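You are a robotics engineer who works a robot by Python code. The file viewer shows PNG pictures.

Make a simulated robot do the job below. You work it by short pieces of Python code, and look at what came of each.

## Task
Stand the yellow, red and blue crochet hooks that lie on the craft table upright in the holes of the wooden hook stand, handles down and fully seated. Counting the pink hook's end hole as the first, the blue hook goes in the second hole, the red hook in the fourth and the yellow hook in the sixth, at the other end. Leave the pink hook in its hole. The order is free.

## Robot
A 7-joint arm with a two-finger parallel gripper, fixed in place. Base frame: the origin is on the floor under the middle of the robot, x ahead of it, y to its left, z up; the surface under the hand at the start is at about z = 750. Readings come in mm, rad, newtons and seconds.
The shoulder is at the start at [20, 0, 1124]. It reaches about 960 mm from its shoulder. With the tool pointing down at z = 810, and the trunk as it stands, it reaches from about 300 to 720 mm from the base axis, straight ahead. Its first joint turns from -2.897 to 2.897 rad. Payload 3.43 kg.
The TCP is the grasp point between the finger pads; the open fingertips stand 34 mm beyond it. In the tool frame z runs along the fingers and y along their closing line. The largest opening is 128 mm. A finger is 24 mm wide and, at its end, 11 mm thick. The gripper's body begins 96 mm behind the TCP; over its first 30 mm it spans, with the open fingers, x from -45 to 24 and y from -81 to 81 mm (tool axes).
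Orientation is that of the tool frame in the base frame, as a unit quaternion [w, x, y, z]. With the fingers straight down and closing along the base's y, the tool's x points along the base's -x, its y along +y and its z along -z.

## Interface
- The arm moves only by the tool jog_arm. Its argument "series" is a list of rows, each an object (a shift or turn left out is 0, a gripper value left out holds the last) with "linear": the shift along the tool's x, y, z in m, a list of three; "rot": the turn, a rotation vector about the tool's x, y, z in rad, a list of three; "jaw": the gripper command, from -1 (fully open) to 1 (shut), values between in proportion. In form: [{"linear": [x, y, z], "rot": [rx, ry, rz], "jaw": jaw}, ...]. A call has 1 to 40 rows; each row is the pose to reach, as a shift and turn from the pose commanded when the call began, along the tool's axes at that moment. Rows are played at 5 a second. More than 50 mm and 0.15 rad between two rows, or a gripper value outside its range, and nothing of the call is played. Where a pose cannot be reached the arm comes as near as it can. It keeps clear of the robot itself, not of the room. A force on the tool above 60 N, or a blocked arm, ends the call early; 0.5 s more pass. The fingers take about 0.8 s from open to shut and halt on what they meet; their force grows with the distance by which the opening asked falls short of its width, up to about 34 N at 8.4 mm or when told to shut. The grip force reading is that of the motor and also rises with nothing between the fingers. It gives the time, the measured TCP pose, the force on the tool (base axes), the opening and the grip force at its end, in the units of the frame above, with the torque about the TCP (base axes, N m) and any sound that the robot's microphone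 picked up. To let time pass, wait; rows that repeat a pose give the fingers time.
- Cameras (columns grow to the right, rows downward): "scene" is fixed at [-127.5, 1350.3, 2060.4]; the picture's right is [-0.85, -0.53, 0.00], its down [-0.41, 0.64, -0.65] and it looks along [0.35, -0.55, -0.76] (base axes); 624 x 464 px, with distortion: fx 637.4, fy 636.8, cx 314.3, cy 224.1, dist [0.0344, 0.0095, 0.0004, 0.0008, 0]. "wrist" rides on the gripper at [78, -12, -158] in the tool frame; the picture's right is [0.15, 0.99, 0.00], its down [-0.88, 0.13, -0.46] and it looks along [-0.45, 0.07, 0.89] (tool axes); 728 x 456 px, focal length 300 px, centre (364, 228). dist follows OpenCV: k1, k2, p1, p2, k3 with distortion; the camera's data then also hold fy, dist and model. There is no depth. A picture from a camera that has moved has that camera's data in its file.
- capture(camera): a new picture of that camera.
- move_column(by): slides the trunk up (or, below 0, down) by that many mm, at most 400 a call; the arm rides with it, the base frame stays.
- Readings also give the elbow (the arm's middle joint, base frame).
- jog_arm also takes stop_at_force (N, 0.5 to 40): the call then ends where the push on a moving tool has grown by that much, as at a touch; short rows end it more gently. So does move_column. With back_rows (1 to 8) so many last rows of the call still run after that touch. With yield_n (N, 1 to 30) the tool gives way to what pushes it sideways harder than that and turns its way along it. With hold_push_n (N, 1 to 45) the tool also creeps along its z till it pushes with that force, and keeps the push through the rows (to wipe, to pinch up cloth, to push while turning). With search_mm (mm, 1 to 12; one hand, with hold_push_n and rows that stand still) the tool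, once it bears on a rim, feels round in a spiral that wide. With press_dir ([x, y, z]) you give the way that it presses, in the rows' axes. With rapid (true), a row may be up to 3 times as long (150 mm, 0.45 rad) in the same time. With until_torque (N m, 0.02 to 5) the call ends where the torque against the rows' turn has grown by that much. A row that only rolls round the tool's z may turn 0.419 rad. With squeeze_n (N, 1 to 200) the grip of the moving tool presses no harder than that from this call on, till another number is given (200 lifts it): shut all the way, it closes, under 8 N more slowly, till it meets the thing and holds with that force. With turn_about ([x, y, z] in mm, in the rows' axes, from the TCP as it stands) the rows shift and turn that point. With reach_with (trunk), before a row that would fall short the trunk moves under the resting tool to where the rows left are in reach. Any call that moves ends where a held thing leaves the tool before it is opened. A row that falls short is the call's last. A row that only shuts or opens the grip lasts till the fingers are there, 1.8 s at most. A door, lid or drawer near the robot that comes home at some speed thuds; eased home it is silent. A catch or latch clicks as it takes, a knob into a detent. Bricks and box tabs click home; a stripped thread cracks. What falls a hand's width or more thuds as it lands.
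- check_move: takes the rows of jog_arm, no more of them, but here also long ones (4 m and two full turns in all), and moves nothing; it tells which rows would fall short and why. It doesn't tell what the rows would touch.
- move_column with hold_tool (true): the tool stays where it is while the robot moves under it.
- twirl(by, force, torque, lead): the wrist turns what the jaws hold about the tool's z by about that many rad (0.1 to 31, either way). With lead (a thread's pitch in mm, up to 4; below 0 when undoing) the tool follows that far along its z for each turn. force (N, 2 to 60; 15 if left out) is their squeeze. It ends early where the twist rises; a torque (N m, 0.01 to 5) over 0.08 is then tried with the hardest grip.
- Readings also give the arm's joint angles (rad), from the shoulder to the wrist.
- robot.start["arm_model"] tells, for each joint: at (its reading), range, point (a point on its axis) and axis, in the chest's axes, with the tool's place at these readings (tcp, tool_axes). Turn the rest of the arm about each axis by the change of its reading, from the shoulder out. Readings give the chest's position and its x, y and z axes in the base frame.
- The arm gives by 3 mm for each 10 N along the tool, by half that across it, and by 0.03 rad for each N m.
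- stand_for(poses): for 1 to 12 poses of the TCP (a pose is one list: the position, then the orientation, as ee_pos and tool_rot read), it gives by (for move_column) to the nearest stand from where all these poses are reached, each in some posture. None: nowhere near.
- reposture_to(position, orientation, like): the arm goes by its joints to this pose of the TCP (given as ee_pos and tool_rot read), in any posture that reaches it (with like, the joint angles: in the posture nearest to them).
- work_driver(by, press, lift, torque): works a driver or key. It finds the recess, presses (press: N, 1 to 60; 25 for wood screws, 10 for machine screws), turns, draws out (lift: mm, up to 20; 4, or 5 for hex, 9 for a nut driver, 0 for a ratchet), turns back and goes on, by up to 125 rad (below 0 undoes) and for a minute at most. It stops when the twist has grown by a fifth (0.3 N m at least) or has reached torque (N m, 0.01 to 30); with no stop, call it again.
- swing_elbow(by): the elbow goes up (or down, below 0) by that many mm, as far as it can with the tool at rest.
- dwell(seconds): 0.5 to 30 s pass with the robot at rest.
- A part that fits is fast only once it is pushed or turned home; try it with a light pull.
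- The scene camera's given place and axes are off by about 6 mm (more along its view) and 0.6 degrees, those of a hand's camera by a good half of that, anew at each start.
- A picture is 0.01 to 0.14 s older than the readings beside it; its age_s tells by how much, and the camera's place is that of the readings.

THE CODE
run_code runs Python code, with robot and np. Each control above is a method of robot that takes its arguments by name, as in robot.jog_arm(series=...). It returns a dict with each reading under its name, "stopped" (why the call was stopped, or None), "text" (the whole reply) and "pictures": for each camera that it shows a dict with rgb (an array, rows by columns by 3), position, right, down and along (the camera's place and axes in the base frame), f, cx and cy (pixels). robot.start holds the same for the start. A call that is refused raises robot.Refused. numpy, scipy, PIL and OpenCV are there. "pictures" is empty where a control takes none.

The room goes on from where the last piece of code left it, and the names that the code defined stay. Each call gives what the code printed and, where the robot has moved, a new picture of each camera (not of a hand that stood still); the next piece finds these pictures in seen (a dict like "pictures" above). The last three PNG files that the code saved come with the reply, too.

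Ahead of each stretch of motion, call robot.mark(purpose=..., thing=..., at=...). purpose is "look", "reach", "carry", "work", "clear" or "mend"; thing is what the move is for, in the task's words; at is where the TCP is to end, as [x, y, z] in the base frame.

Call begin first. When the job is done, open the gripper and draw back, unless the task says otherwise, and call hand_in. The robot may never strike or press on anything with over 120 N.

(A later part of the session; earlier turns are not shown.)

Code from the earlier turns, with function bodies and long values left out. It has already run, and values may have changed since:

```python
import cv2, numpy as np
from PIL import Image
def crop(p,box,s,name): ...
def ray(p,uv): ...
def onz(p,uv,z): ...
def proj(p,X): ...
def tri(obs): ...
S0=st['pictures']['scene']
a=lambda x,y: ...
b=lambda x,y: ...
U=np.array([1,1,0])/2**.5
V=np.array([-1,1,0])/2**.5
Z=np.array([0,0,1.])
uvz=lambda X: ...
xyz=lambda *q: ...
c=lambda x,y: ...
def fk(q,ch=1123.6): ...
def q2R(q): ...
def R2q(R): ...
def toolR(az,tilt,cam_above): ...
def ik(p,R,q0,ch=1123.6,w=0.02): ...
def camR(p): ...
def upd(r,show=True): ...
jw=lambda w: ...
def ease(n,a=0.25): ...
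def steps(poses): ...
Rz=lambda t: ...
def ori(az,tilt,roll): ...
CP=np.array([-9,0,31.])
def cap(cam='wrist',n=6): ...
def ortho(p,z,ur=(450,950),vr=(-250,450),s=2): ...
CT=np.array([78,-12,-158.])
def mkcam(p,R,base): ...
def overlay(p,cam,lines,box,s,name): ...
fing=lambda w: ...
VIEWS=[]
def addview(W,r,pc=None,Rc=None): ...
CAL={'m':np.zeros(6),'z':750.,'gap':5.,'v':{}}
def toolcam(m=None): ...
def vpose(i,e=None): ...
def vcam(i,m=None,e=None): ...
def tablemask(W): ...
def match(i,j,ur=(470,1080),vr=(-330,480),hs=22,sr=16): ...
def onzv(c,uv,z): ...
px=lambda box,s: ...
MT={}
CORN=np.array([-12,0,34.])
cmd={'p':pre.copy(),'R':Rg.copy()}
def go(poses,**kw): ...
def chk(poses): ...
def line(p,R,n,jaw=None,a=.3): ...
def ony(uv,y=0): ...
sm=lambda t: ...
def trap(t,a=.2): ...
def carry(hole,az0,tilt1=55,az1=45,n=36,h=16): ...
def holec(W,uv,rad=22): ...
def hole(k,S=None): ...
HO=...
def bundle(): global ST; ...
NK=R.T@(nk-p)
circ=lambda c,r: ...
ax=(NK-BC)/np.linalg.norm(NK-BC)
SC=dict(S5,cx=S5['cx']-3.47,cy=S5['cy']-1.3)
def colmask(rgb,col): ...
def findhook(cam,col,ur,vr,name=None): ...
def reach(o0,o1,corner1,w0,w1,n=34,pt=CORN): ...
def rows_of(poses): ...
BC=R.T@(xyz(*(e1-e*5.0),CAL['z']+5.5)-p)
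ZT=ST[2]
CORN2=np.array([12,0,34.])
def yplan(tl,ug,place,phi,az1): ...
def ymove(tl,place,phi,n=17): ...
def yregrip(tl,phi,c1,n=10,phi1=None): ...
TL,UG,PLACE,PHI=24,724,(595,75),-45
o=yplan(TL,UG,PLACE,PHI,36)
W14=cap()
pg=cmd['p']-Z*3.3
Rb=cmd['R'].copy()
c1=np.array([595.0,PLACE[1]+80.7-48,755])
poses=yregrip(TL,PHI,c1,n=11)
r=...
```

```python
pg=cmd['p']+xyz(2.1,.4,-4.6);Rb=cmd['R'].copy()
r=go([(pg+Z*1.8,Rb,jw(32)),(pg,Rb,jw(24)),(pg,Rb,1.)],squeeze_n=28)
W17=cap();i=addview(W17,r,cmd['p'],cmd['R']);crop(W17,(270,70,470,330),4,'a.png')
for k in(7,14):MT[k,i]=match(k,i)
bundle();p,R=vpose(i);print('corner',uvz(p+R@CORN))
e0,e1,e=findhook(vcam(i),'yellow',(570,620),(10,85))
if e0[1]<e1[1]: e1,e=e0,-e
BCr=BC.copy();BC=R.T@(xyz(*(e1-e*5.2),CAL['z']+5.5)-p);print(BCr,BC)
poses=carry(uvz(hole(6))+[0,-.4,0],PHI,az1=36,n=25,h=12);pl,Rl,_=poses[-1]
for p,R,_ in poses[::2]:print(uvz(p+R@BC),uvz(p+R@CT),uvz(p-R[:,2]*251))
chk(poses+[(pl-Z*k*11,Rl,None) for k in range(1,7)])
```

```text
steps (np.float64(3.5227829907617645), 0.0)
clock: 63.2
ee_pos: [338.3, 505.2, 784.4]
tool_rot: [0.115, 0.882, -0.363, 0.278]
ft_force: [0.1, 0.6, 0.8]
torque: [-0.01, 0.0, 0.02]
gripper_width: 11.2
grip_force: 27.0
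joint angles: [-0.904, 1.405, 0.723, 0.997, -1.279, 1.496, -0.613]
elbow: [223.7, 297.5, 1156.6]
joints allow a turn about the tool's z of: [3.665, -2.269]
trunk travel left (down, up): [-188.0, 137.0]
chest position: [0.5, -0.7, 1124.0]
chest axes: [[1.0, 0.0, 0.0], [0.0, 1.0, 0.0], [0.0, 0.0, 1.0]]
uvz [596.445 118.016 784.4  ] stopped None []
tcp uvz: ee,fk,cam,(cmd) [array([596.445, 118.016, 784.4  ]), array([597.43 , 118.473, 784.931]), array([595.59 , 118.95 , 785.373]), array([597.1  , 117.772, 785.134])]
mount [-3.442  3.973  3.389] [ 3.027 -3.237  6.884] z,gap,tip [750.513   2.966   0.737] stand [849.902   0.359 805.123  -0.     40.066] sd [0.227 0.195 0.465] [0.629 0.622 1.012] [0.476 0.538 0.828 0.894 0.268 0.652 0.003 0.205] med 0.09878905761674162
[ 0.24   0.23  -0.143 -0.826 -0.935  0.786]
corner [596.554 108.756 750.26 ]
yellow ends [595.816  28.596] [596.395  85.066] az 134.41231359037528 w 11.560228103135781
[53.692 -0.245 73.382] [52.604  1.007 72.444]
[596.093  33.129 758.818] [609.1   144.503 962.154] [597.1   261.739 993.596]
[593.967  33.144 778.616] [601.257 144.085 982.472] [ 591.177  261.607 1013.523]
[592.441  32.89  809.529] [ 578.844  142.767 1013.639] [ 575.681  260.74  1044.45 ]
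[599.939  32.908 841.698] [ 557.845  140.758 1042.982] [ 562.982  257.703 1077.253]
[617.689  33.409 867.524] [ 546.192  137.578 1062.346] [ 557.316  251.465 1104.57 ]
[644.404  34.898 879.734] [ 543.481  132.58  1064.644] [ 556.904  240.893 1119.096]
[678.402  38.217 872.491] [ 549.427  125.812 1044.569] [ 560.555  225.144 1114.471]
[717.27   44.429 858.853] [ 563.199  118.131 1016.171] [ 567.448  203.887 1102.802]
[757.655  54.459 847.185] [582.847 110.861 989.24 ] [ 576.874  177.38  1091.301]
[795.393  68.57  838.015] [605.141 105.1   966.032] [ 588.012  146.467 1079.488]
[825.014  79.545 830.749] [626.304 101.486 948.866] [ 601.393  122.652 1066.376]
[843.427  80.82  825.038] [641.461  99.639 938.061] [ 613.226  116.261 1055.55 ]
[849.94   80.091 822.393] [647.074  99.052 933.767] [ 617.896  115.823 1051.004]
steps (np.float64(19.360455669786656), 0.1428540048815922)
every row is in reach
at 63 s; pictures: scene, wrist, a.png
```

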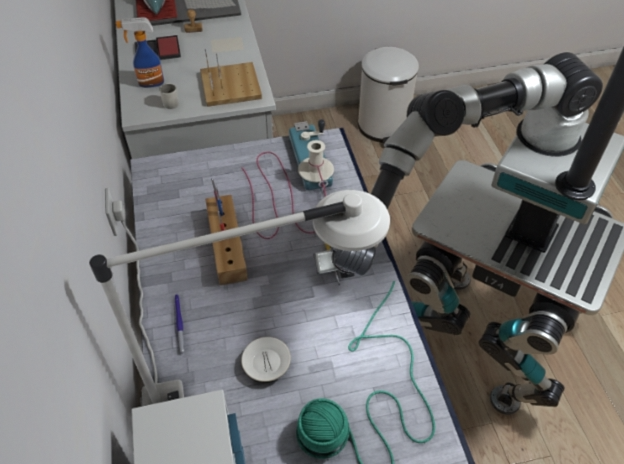

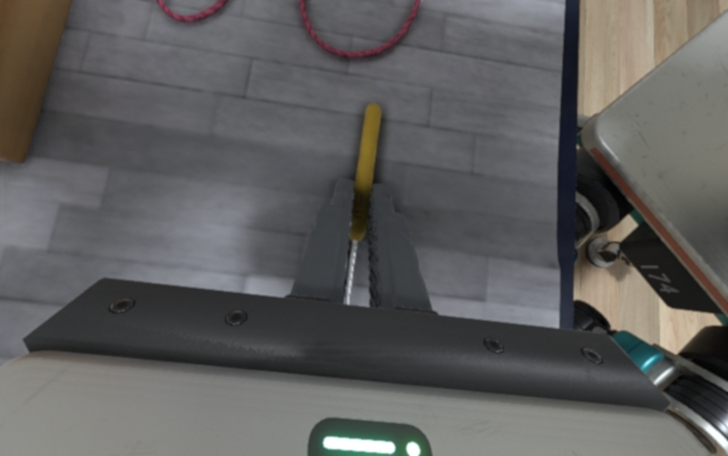

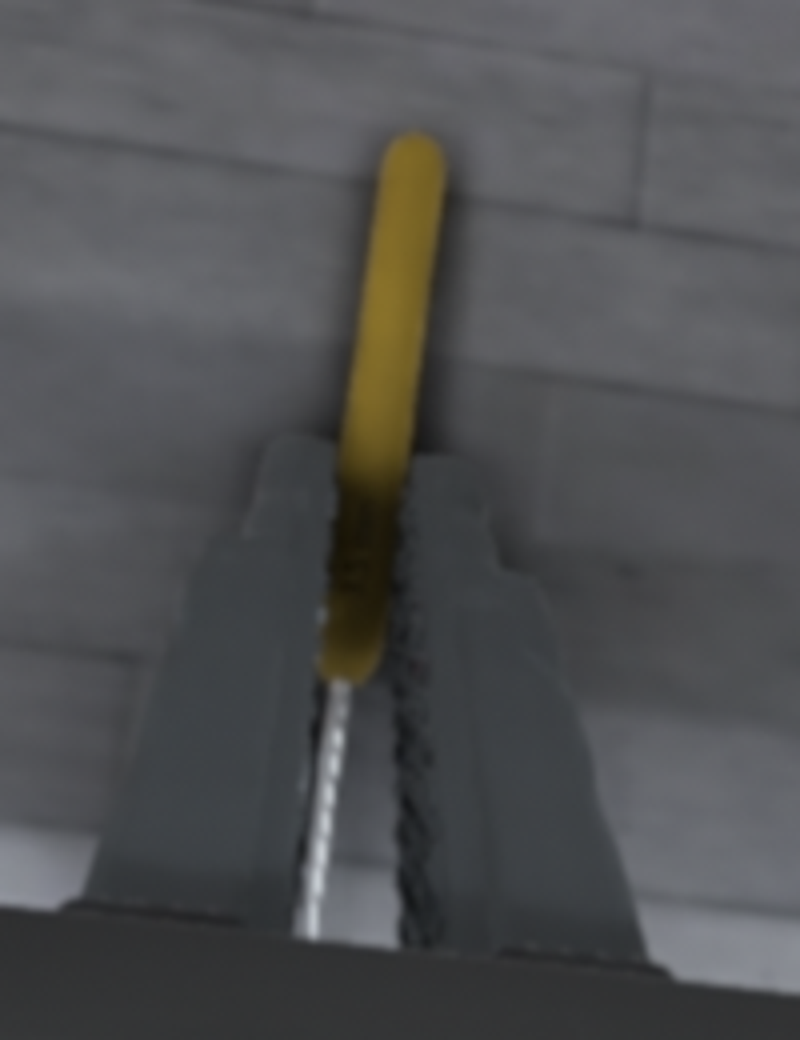

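```python
def carry2(hole_,az0,az1,n,h=12):
    R1=ori(az1,55,0);p1=xyz(hole_[0],hole_[1],ZT+5.5+h)-R1@BC
    g0=uvz(cmd['p']+cmd['R']@CP);g1=uvz(p1+R1@CP);poses=[]
    for k in range(1,n+1):
        t=k/n;s=trap((t-.04)/.86,.17);su=sm((t-.12)/.88)
        R=ori(az0+(az1-az0)*s,35+20*su,-180+180*s)
        g=g0+(g1-g0)*np.array([su,sm((t-.05)/.6),0]);g[2]=g0[2]+(g1[2]+8-g0[2])*trap(t/.76,.15)-8*sm((t-.76)/.24)
        poses.append((xyz(g)-R@CP,R,None))
    return poses
poses=carry2(uvz(hole(6))+[0,-.4,0],PHI,36,25);pl,Rl,_=poses[-1]
for p,R,_ in poses[::2]:print(uvz(p+R@BC),uvz(p-R[:,2]*251))
ok=all(uvz(p+R@BC)[2]>820 for p,R,_ in poses if uvz(p+R@BC)[0]>790)
if ok and chk(poses+[(pl-Z*k*11,Rl,None) for k in range(1,7)]):
    robot.mark(purpose='carry',thing='yellow crochet hook',at=[float(x) for x in poses[-1][0]-Z*56])
    r=go(poses)
    W18=cap();i=addview(W18,r,cmd['p'],cmd['R'])
    for k in(3,5,6):HO.append((i,k,holec(W18,proj(vcam(i),hole(k)),16)));print(k,HO[-1][2]-proj(vcam(i),hole(k)))
    bundle();p,R=vpose(i);bw=p+R@BC;print('butt',uvz(bw),'neck',uvz(p+R@NK),'hole',uvz(hole(6)))
    cm=vcam(i);sph=[bw+5.3*(np.cos(t)*cm['right']+np.sin(t)*Z) for t in np.linspace(0,2*np.pi,24)]
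    overlay(W18,cm,[sph,circ(hole(6),7),circ(np.r_[bw[:2],ZT],5.5)],(300,50,450,200),6,'a.png')
    S18=cap('scene');overlay(S18,SC,[circ(bw,5.3),circ(hole(3),7),circ(hole(6),7),circ(p+R@NK,5),circ(p+R@(NK+45*ax),2)],(200,200,255,275),13,'b.png')
```

```text
[596.093  33.129 757.594] [597.1   261.739 992.371]
[593.382  32.139 770.378] [ 589.544  260.518 1005.351]
[591.483  29.564 786.982] [ 572.85   256.841 1022.316]
[599.24   26.78  800.111] [ 560.518  250.562 1036.345]
[617.285  24.571 809.943] [ 555.25   241.269 1047.805]
[644.273  24.019 816.933] [ 555.261  228.41  1057.111]
[678.474  26.523 822.17 ] [ 559.34   211.725 1064.846]
[717.44  33.69 827.35] [ 566.638  191.458 1071.792]
[757.821  46.757 833.35 ] [ 576.412  168.213 1077.734]
[795.487  63.961 832.482] [ 587.822  140.85  1074.034]
[825.027  77.24  828.424] [ 601.37   120.151 1064.052]
[843.427  80.185 824.481] [ 613.226  115.625 1054.993]
[849.94   80.091 822.393] [ 617.896  115.823 1051.004]
steps (np.float64(17.733933477686215), 0.1410130518648258)
every row is in reach
steps (np.float64(17.733933477686215), 0.1410130518648258)
clock: 68.7
ee_pos: [519.9, 639.3, 905.4]
tool_rot: [0.437, -0.275, 0.844, 0.143]
ft_force: [-0.9, -0.8, -0.3]
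torque: [0.0, 0.02, -0.02]
gripper_width: 11.2
grip_force: 27.1
joint angles: [-0.627, 1.203, 0.682, 1.23, -2.107, 0.649, 1.785]
elbow: [287.1, 220.8, 1227.1]
joints allow a turn about the tool's z of: [1.92, -6.283]
trunk travel left (down, up): [-188.0, 137.0]
chest position: [1.3, 0.4, 1122.6]
chest axes: [[1.0, 0.0, 0.0], [0.0, 1.0, -0.0001], [0.0, 0.0001, 1.0]]
uvz [819.678  84.429 905.4  ] stopped None []
tcp uvz: ee,fk,cam,(cmd) [array([819.678,  84.429, 905.4  ]), array([821.48 ,  84.942, 905.867]), array([820.789,  86.391, 907.166]), array([820.971,  83.659, 907.036])]
3 [ 1.69  -0.737]
5 [ 1.687 -0.548]
6 [ 1.626 -0.539]
mount [-3.427  3.946  3.334] [ 3.161 -3.261  6.448] z,gap,tip [750.53    2.984   0.719] stand [850.412   0.387 804.763  -0.     40.18 ] sd [0.225 0.194 0.458] [0.624 0.626 0.99 ] [0.475 0.54  0.825 0.834 0.268 0.62  0.002 0.186] med 0.09959840858449809
[ 0.415 -0.545  0.519 -0.52  -0.597 -0.018]
butt [849.542  81.378 822.564] neck [848.996  80.093 914.552] hole [850.417  80.747 804.763]
at 69 s; pictures: scene, wrist, a.png, b.png
```

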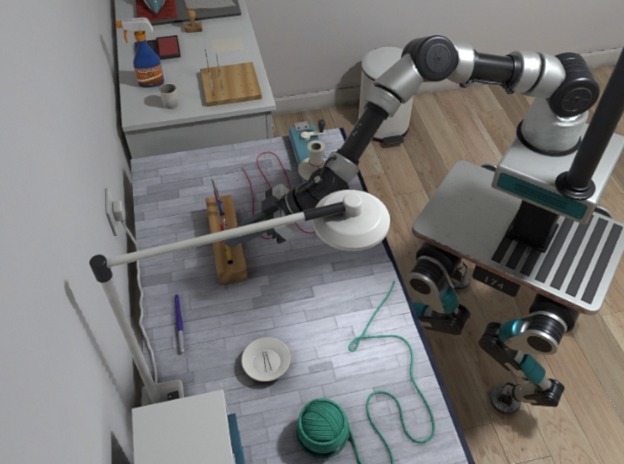

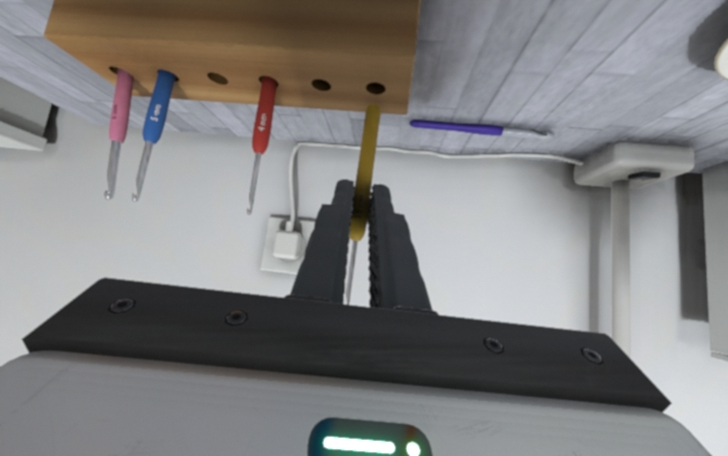

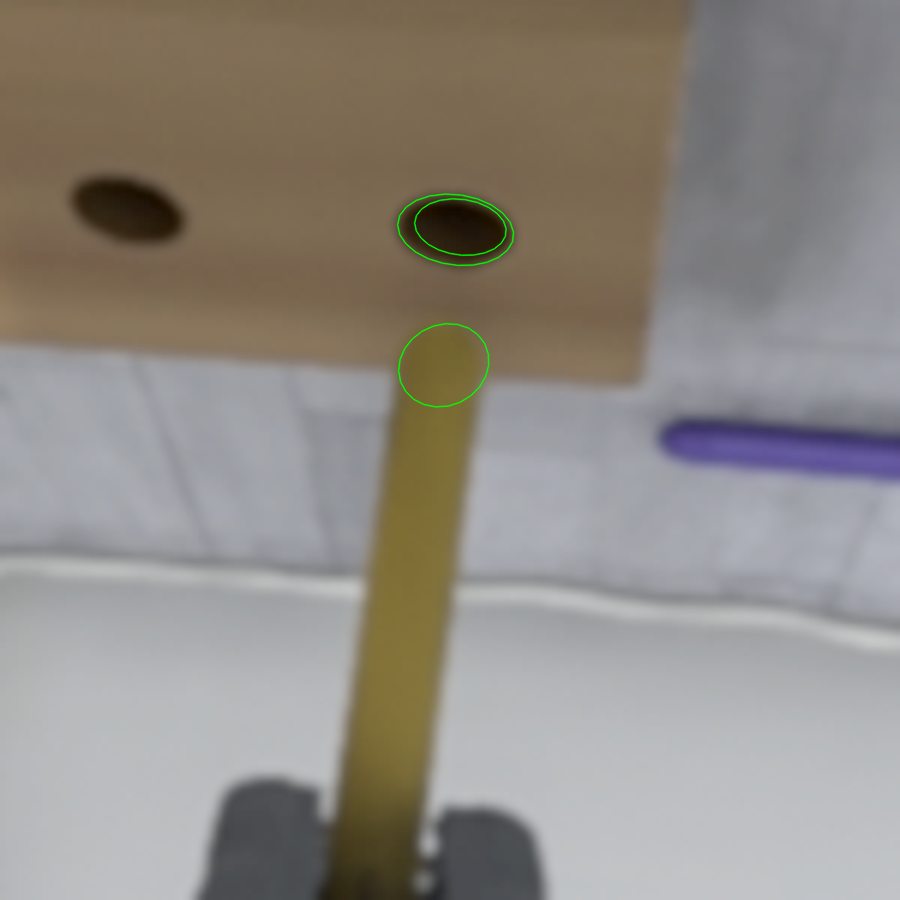

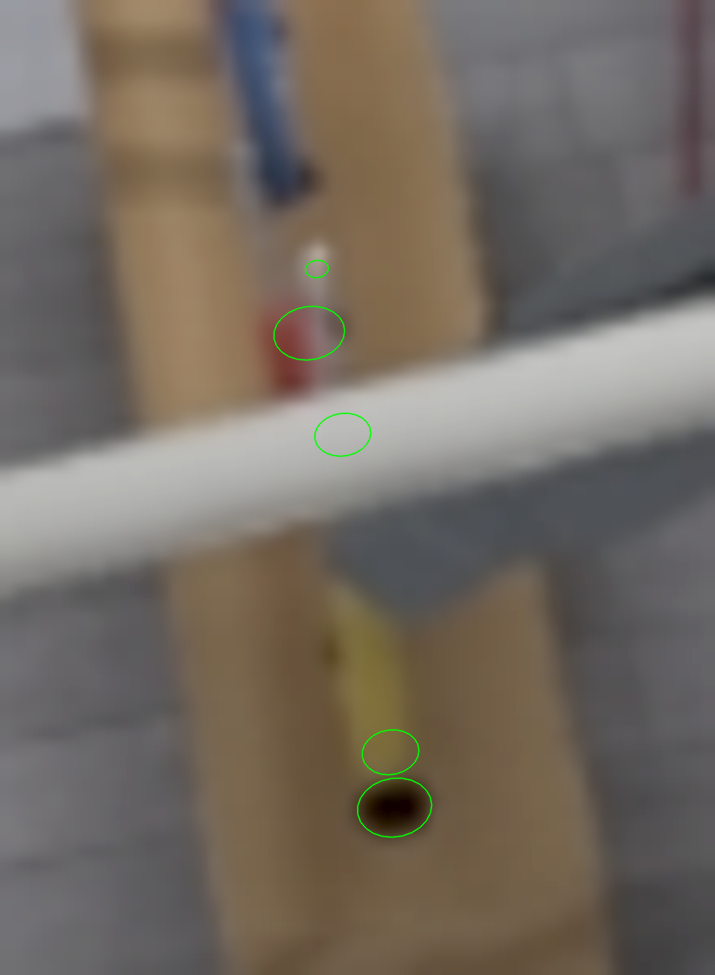

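```python
p0=cmd['p'].copy();R0_=cmd['R'].copy();corr=xyz(.1,.5,0)
zs=[3,7.5,12,15.5,19,23,27.5,32,36.5,41,45.5,49.5,52.5,55,57,59,61,63,65]
r=go([(p0+corr*min(1,z/40)-Z*z,R0_,None) for z in zs],stop_at_force=3.0)
W19=cap();i=addview(W19,r,None,R0_)
p,R=vpose(i);print('butt',uvz(p+R@BC));drop=VIEWS[i-1]['p'][2]-p[2];print(drop)
crop(W19,(190,100,490,320),4,'a.png')
```

```text
steps (np.float64(4.500365610147692), 0.0)
clock: 72.7
ee_pos: [520.9, 640.7, 850.1]
tool_rot: [0.437, -0.275, 0.844, 0.143]
ft_force: [-0.1, 0.9, 1.3]
torque: [-0.01, 0.03, -0.01]
gripper_width: 11.2
grip_force: 27.4
joint angles: [-0.651, 1.312, 0.654, 1.171, -2.218, 0.642, 1.878]
elbow: [292.3, 231.4, 1185.2]
joints allow a turn about the tool's z of: [1.92, -6.283]
trunk travel left (down, up): [-187.0, 138.0]
chest position: [1.3, 0.3, 1122.5]
chest axes: [[1.0, 0.0, 0.0], [0.0, 1.0, 0.0], [0.0, 0.0, 1.0]]
stopped in row 18: the force on the tool changed by as much as was asked; the commanded pose now lies on the row's line, as far along as the tool got
uvz [821.375  84.711 850.1  ] stopped stopped in row 18: the force on the tool changed by as much as was asked; the commanded pose now lies on the row's line, as far along as the tool got []
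tcp uvz: ee,fk,cam,(cmd) [array([821.375,  84.711, 850.1  ]), array([822.521,  84.874, 849.671]), array([820.568,  85.359, 850.368])]
butt [849.902  81.779 765.57 ]
56.47198090463894
at 73 s; pictures: scene, wrist, a.png
```

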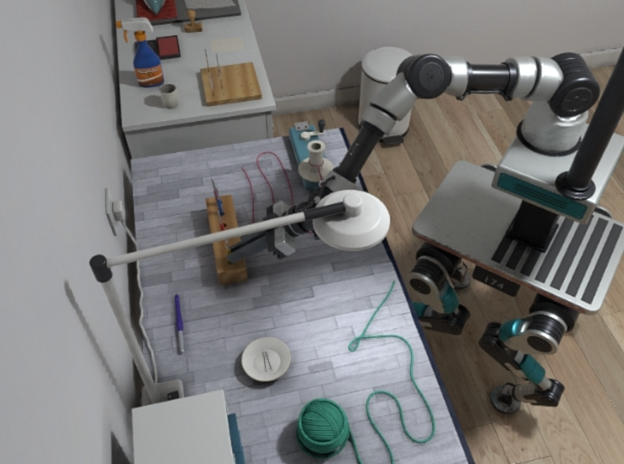

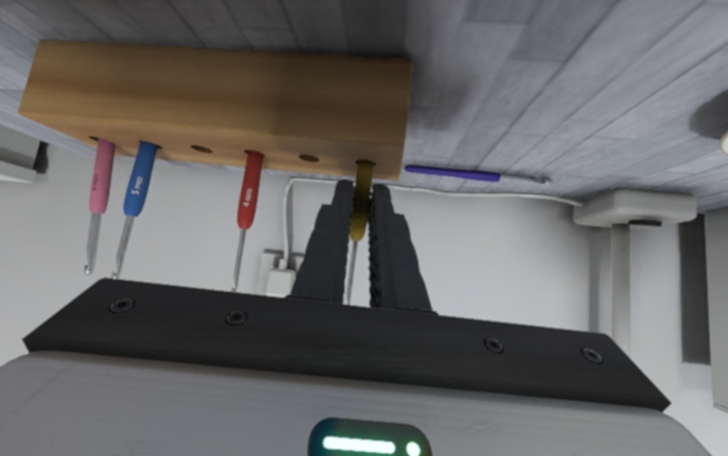

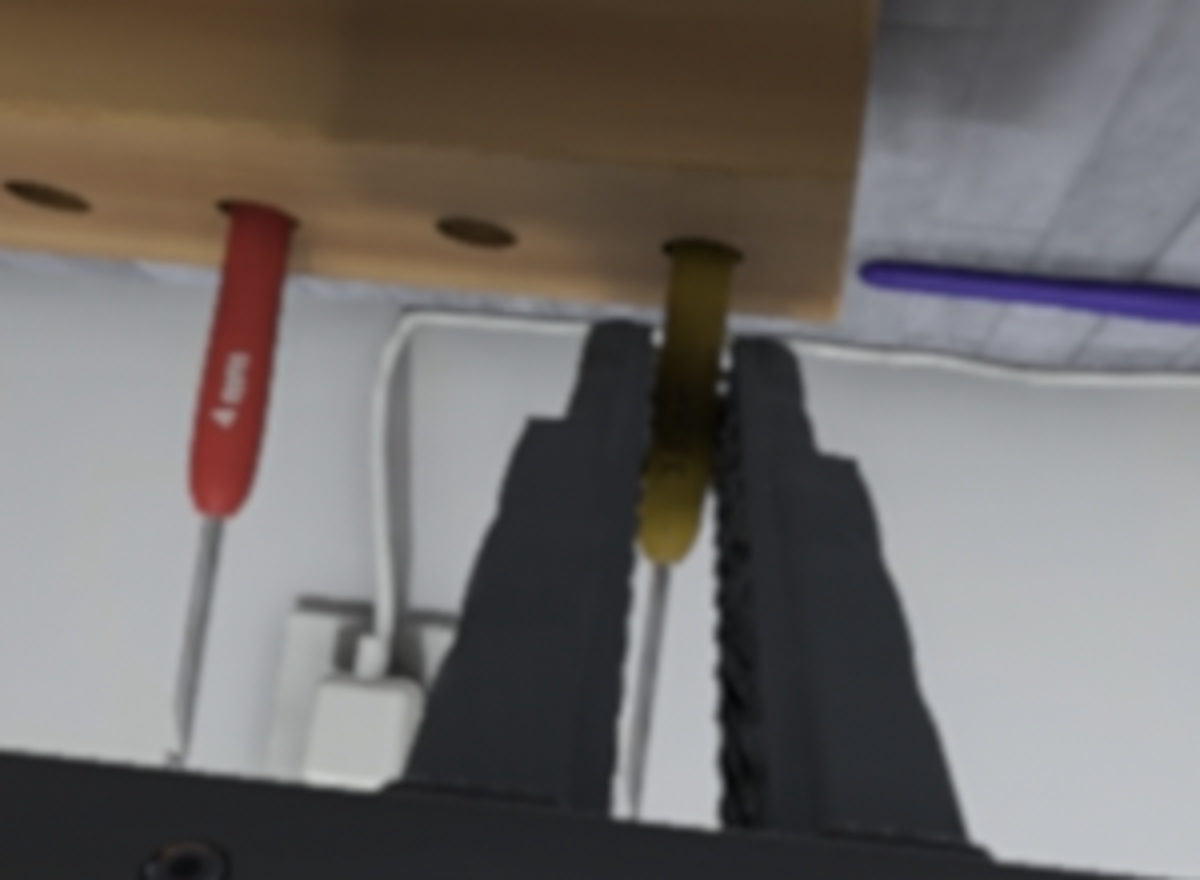

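```python
cmd['p']=p0+corr-Z*56.7;cmd['R']=R0_.copy()
back=cmd['p']-cmd['R'][:,2]*130
L=line(back,cmd['R'],9,jw(24))
poses=[(cmd['p'],cmd['R'],jw(24))]+[(p,R,j if k<4 else -1.) for k,(p,R,j) in enumerate(L)]
if chk(poses):
    robot.mark(purpose='clear',thing='yellow crochet hook',at=[float(x) for x in back])
    r=go(poses)
    W20=cap();i=addview(W20,r,cmd['p'],cmd['R'])
    zz,vv=np.meshgrid(np.arange(925,740,-.25),np.arange(130,-170,-.25),indexing='ij')
    X=850.4*U+vv.reshape(-1,1)*V+zz.reshape(-1,1)*Z
    m=proj(vcam(i),X).reshape(*zz.shape,2).astype(np.float32);im=cv2.remap(W20['rgb'],m[...,0],m[...,1],cv2.INTER_CUBIC)
    for z in(805,860):cv2.line(im,(0,(925-z)*4),(1200,(925-z)*4),(0,255,0),1)
    Image.fromarray(im).save('a.png')
    S20=cap('scene');crop(np.hstack([S0['rgb'][100:,80:450],S20['rgb'][100:,80:450]]),(0,0,740,364),2.2,'b.png')
```

```text
steps (np.float64(20.63492063492064), 0.0)
every row is in reach
steps (np.float64(20.63492063492064), 0.0)
clock: 75.5
ee_pos: [434.6, 578.4, 922.7]
tool_rot: [0.438, -0.275, 0.844, 0.141]
ft_force: [0.0, 0.3, 0.2]
torque: [0.02, 0.0, 0.02]
gripper_width: 127.8
grip_force: 0.0
joint angles: [-0.548, 1.009, 0.74, 1.698, -2.262, 0.836, 2.089]
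elbow: [279.8, 186.3, 1290.0]
joints allow a turn about the tool's z of: [1.745, -6.283]
trunk travel left (down, up): [-187.0, 138.0]
chest position: [1.3, 0.3, 1122.6]
chest axes: [[1.0, 0.0, -0.0001], [0.0, 1.0, 0.0], [0.0001, 0.0, 1.0]]
uvz [716.299 101.682 922.7  ] stopped None []
tcp uvz: ee,fk,cam,(cmd) [array([716.299, 101.682, 922.7  ]), array([716.511, 103.117, 923.207]), array([716.158, 102.7  , 924.195]), array([715.893, 100.818, 924.901])]
at 76 s; pictures: scene, wrist, a.png, b.png
```

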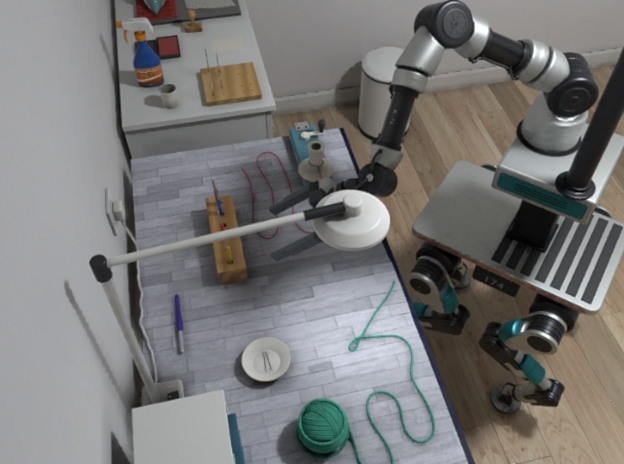

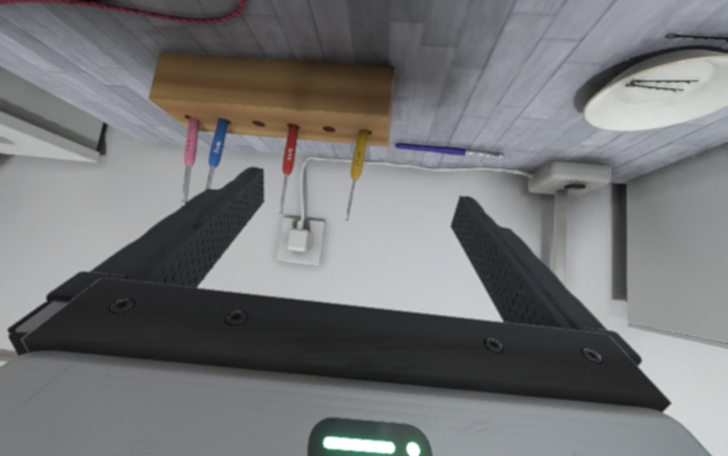

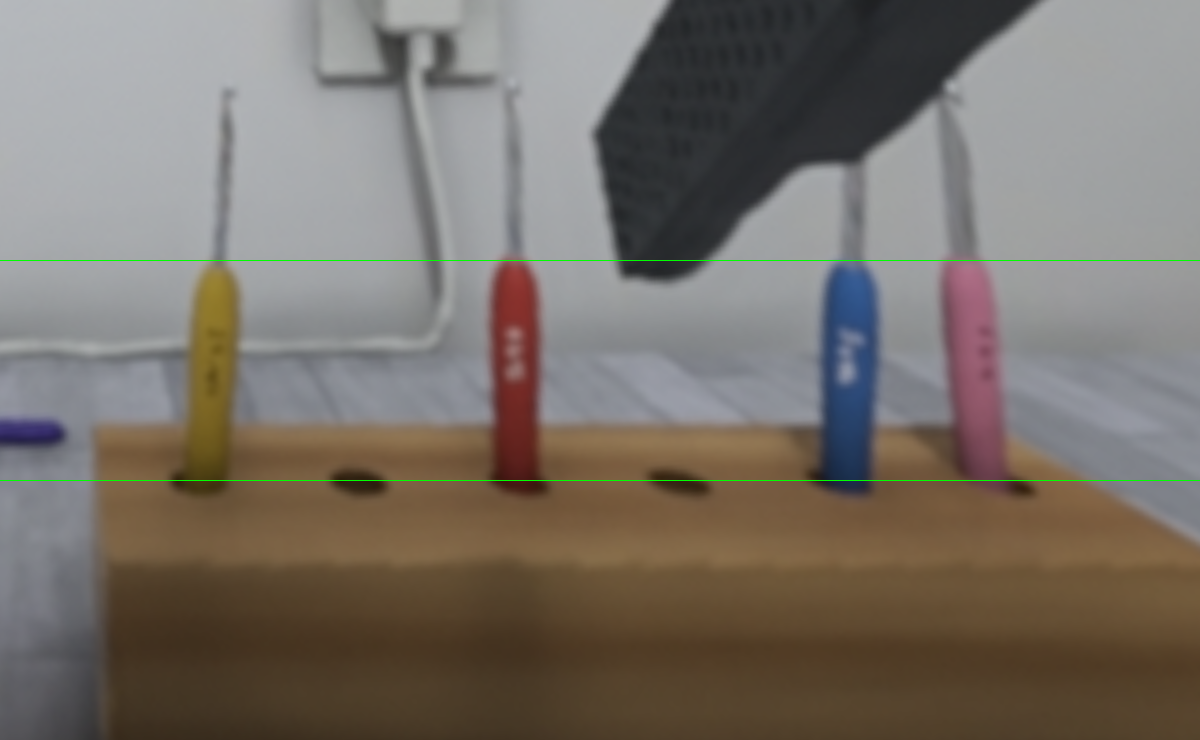

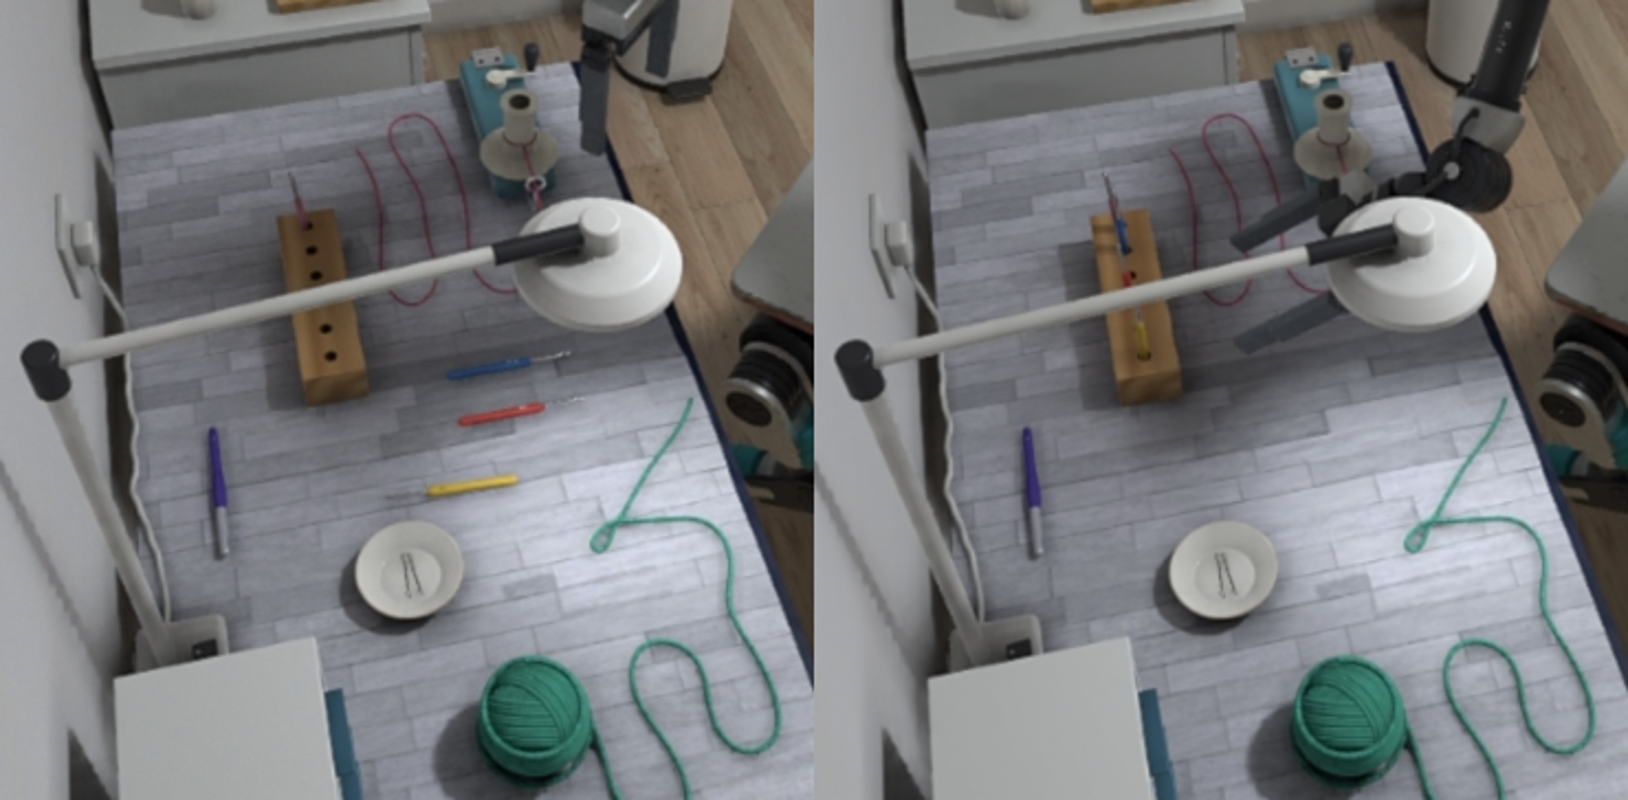

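Request:
hand_in()

```text
Handed in.
```

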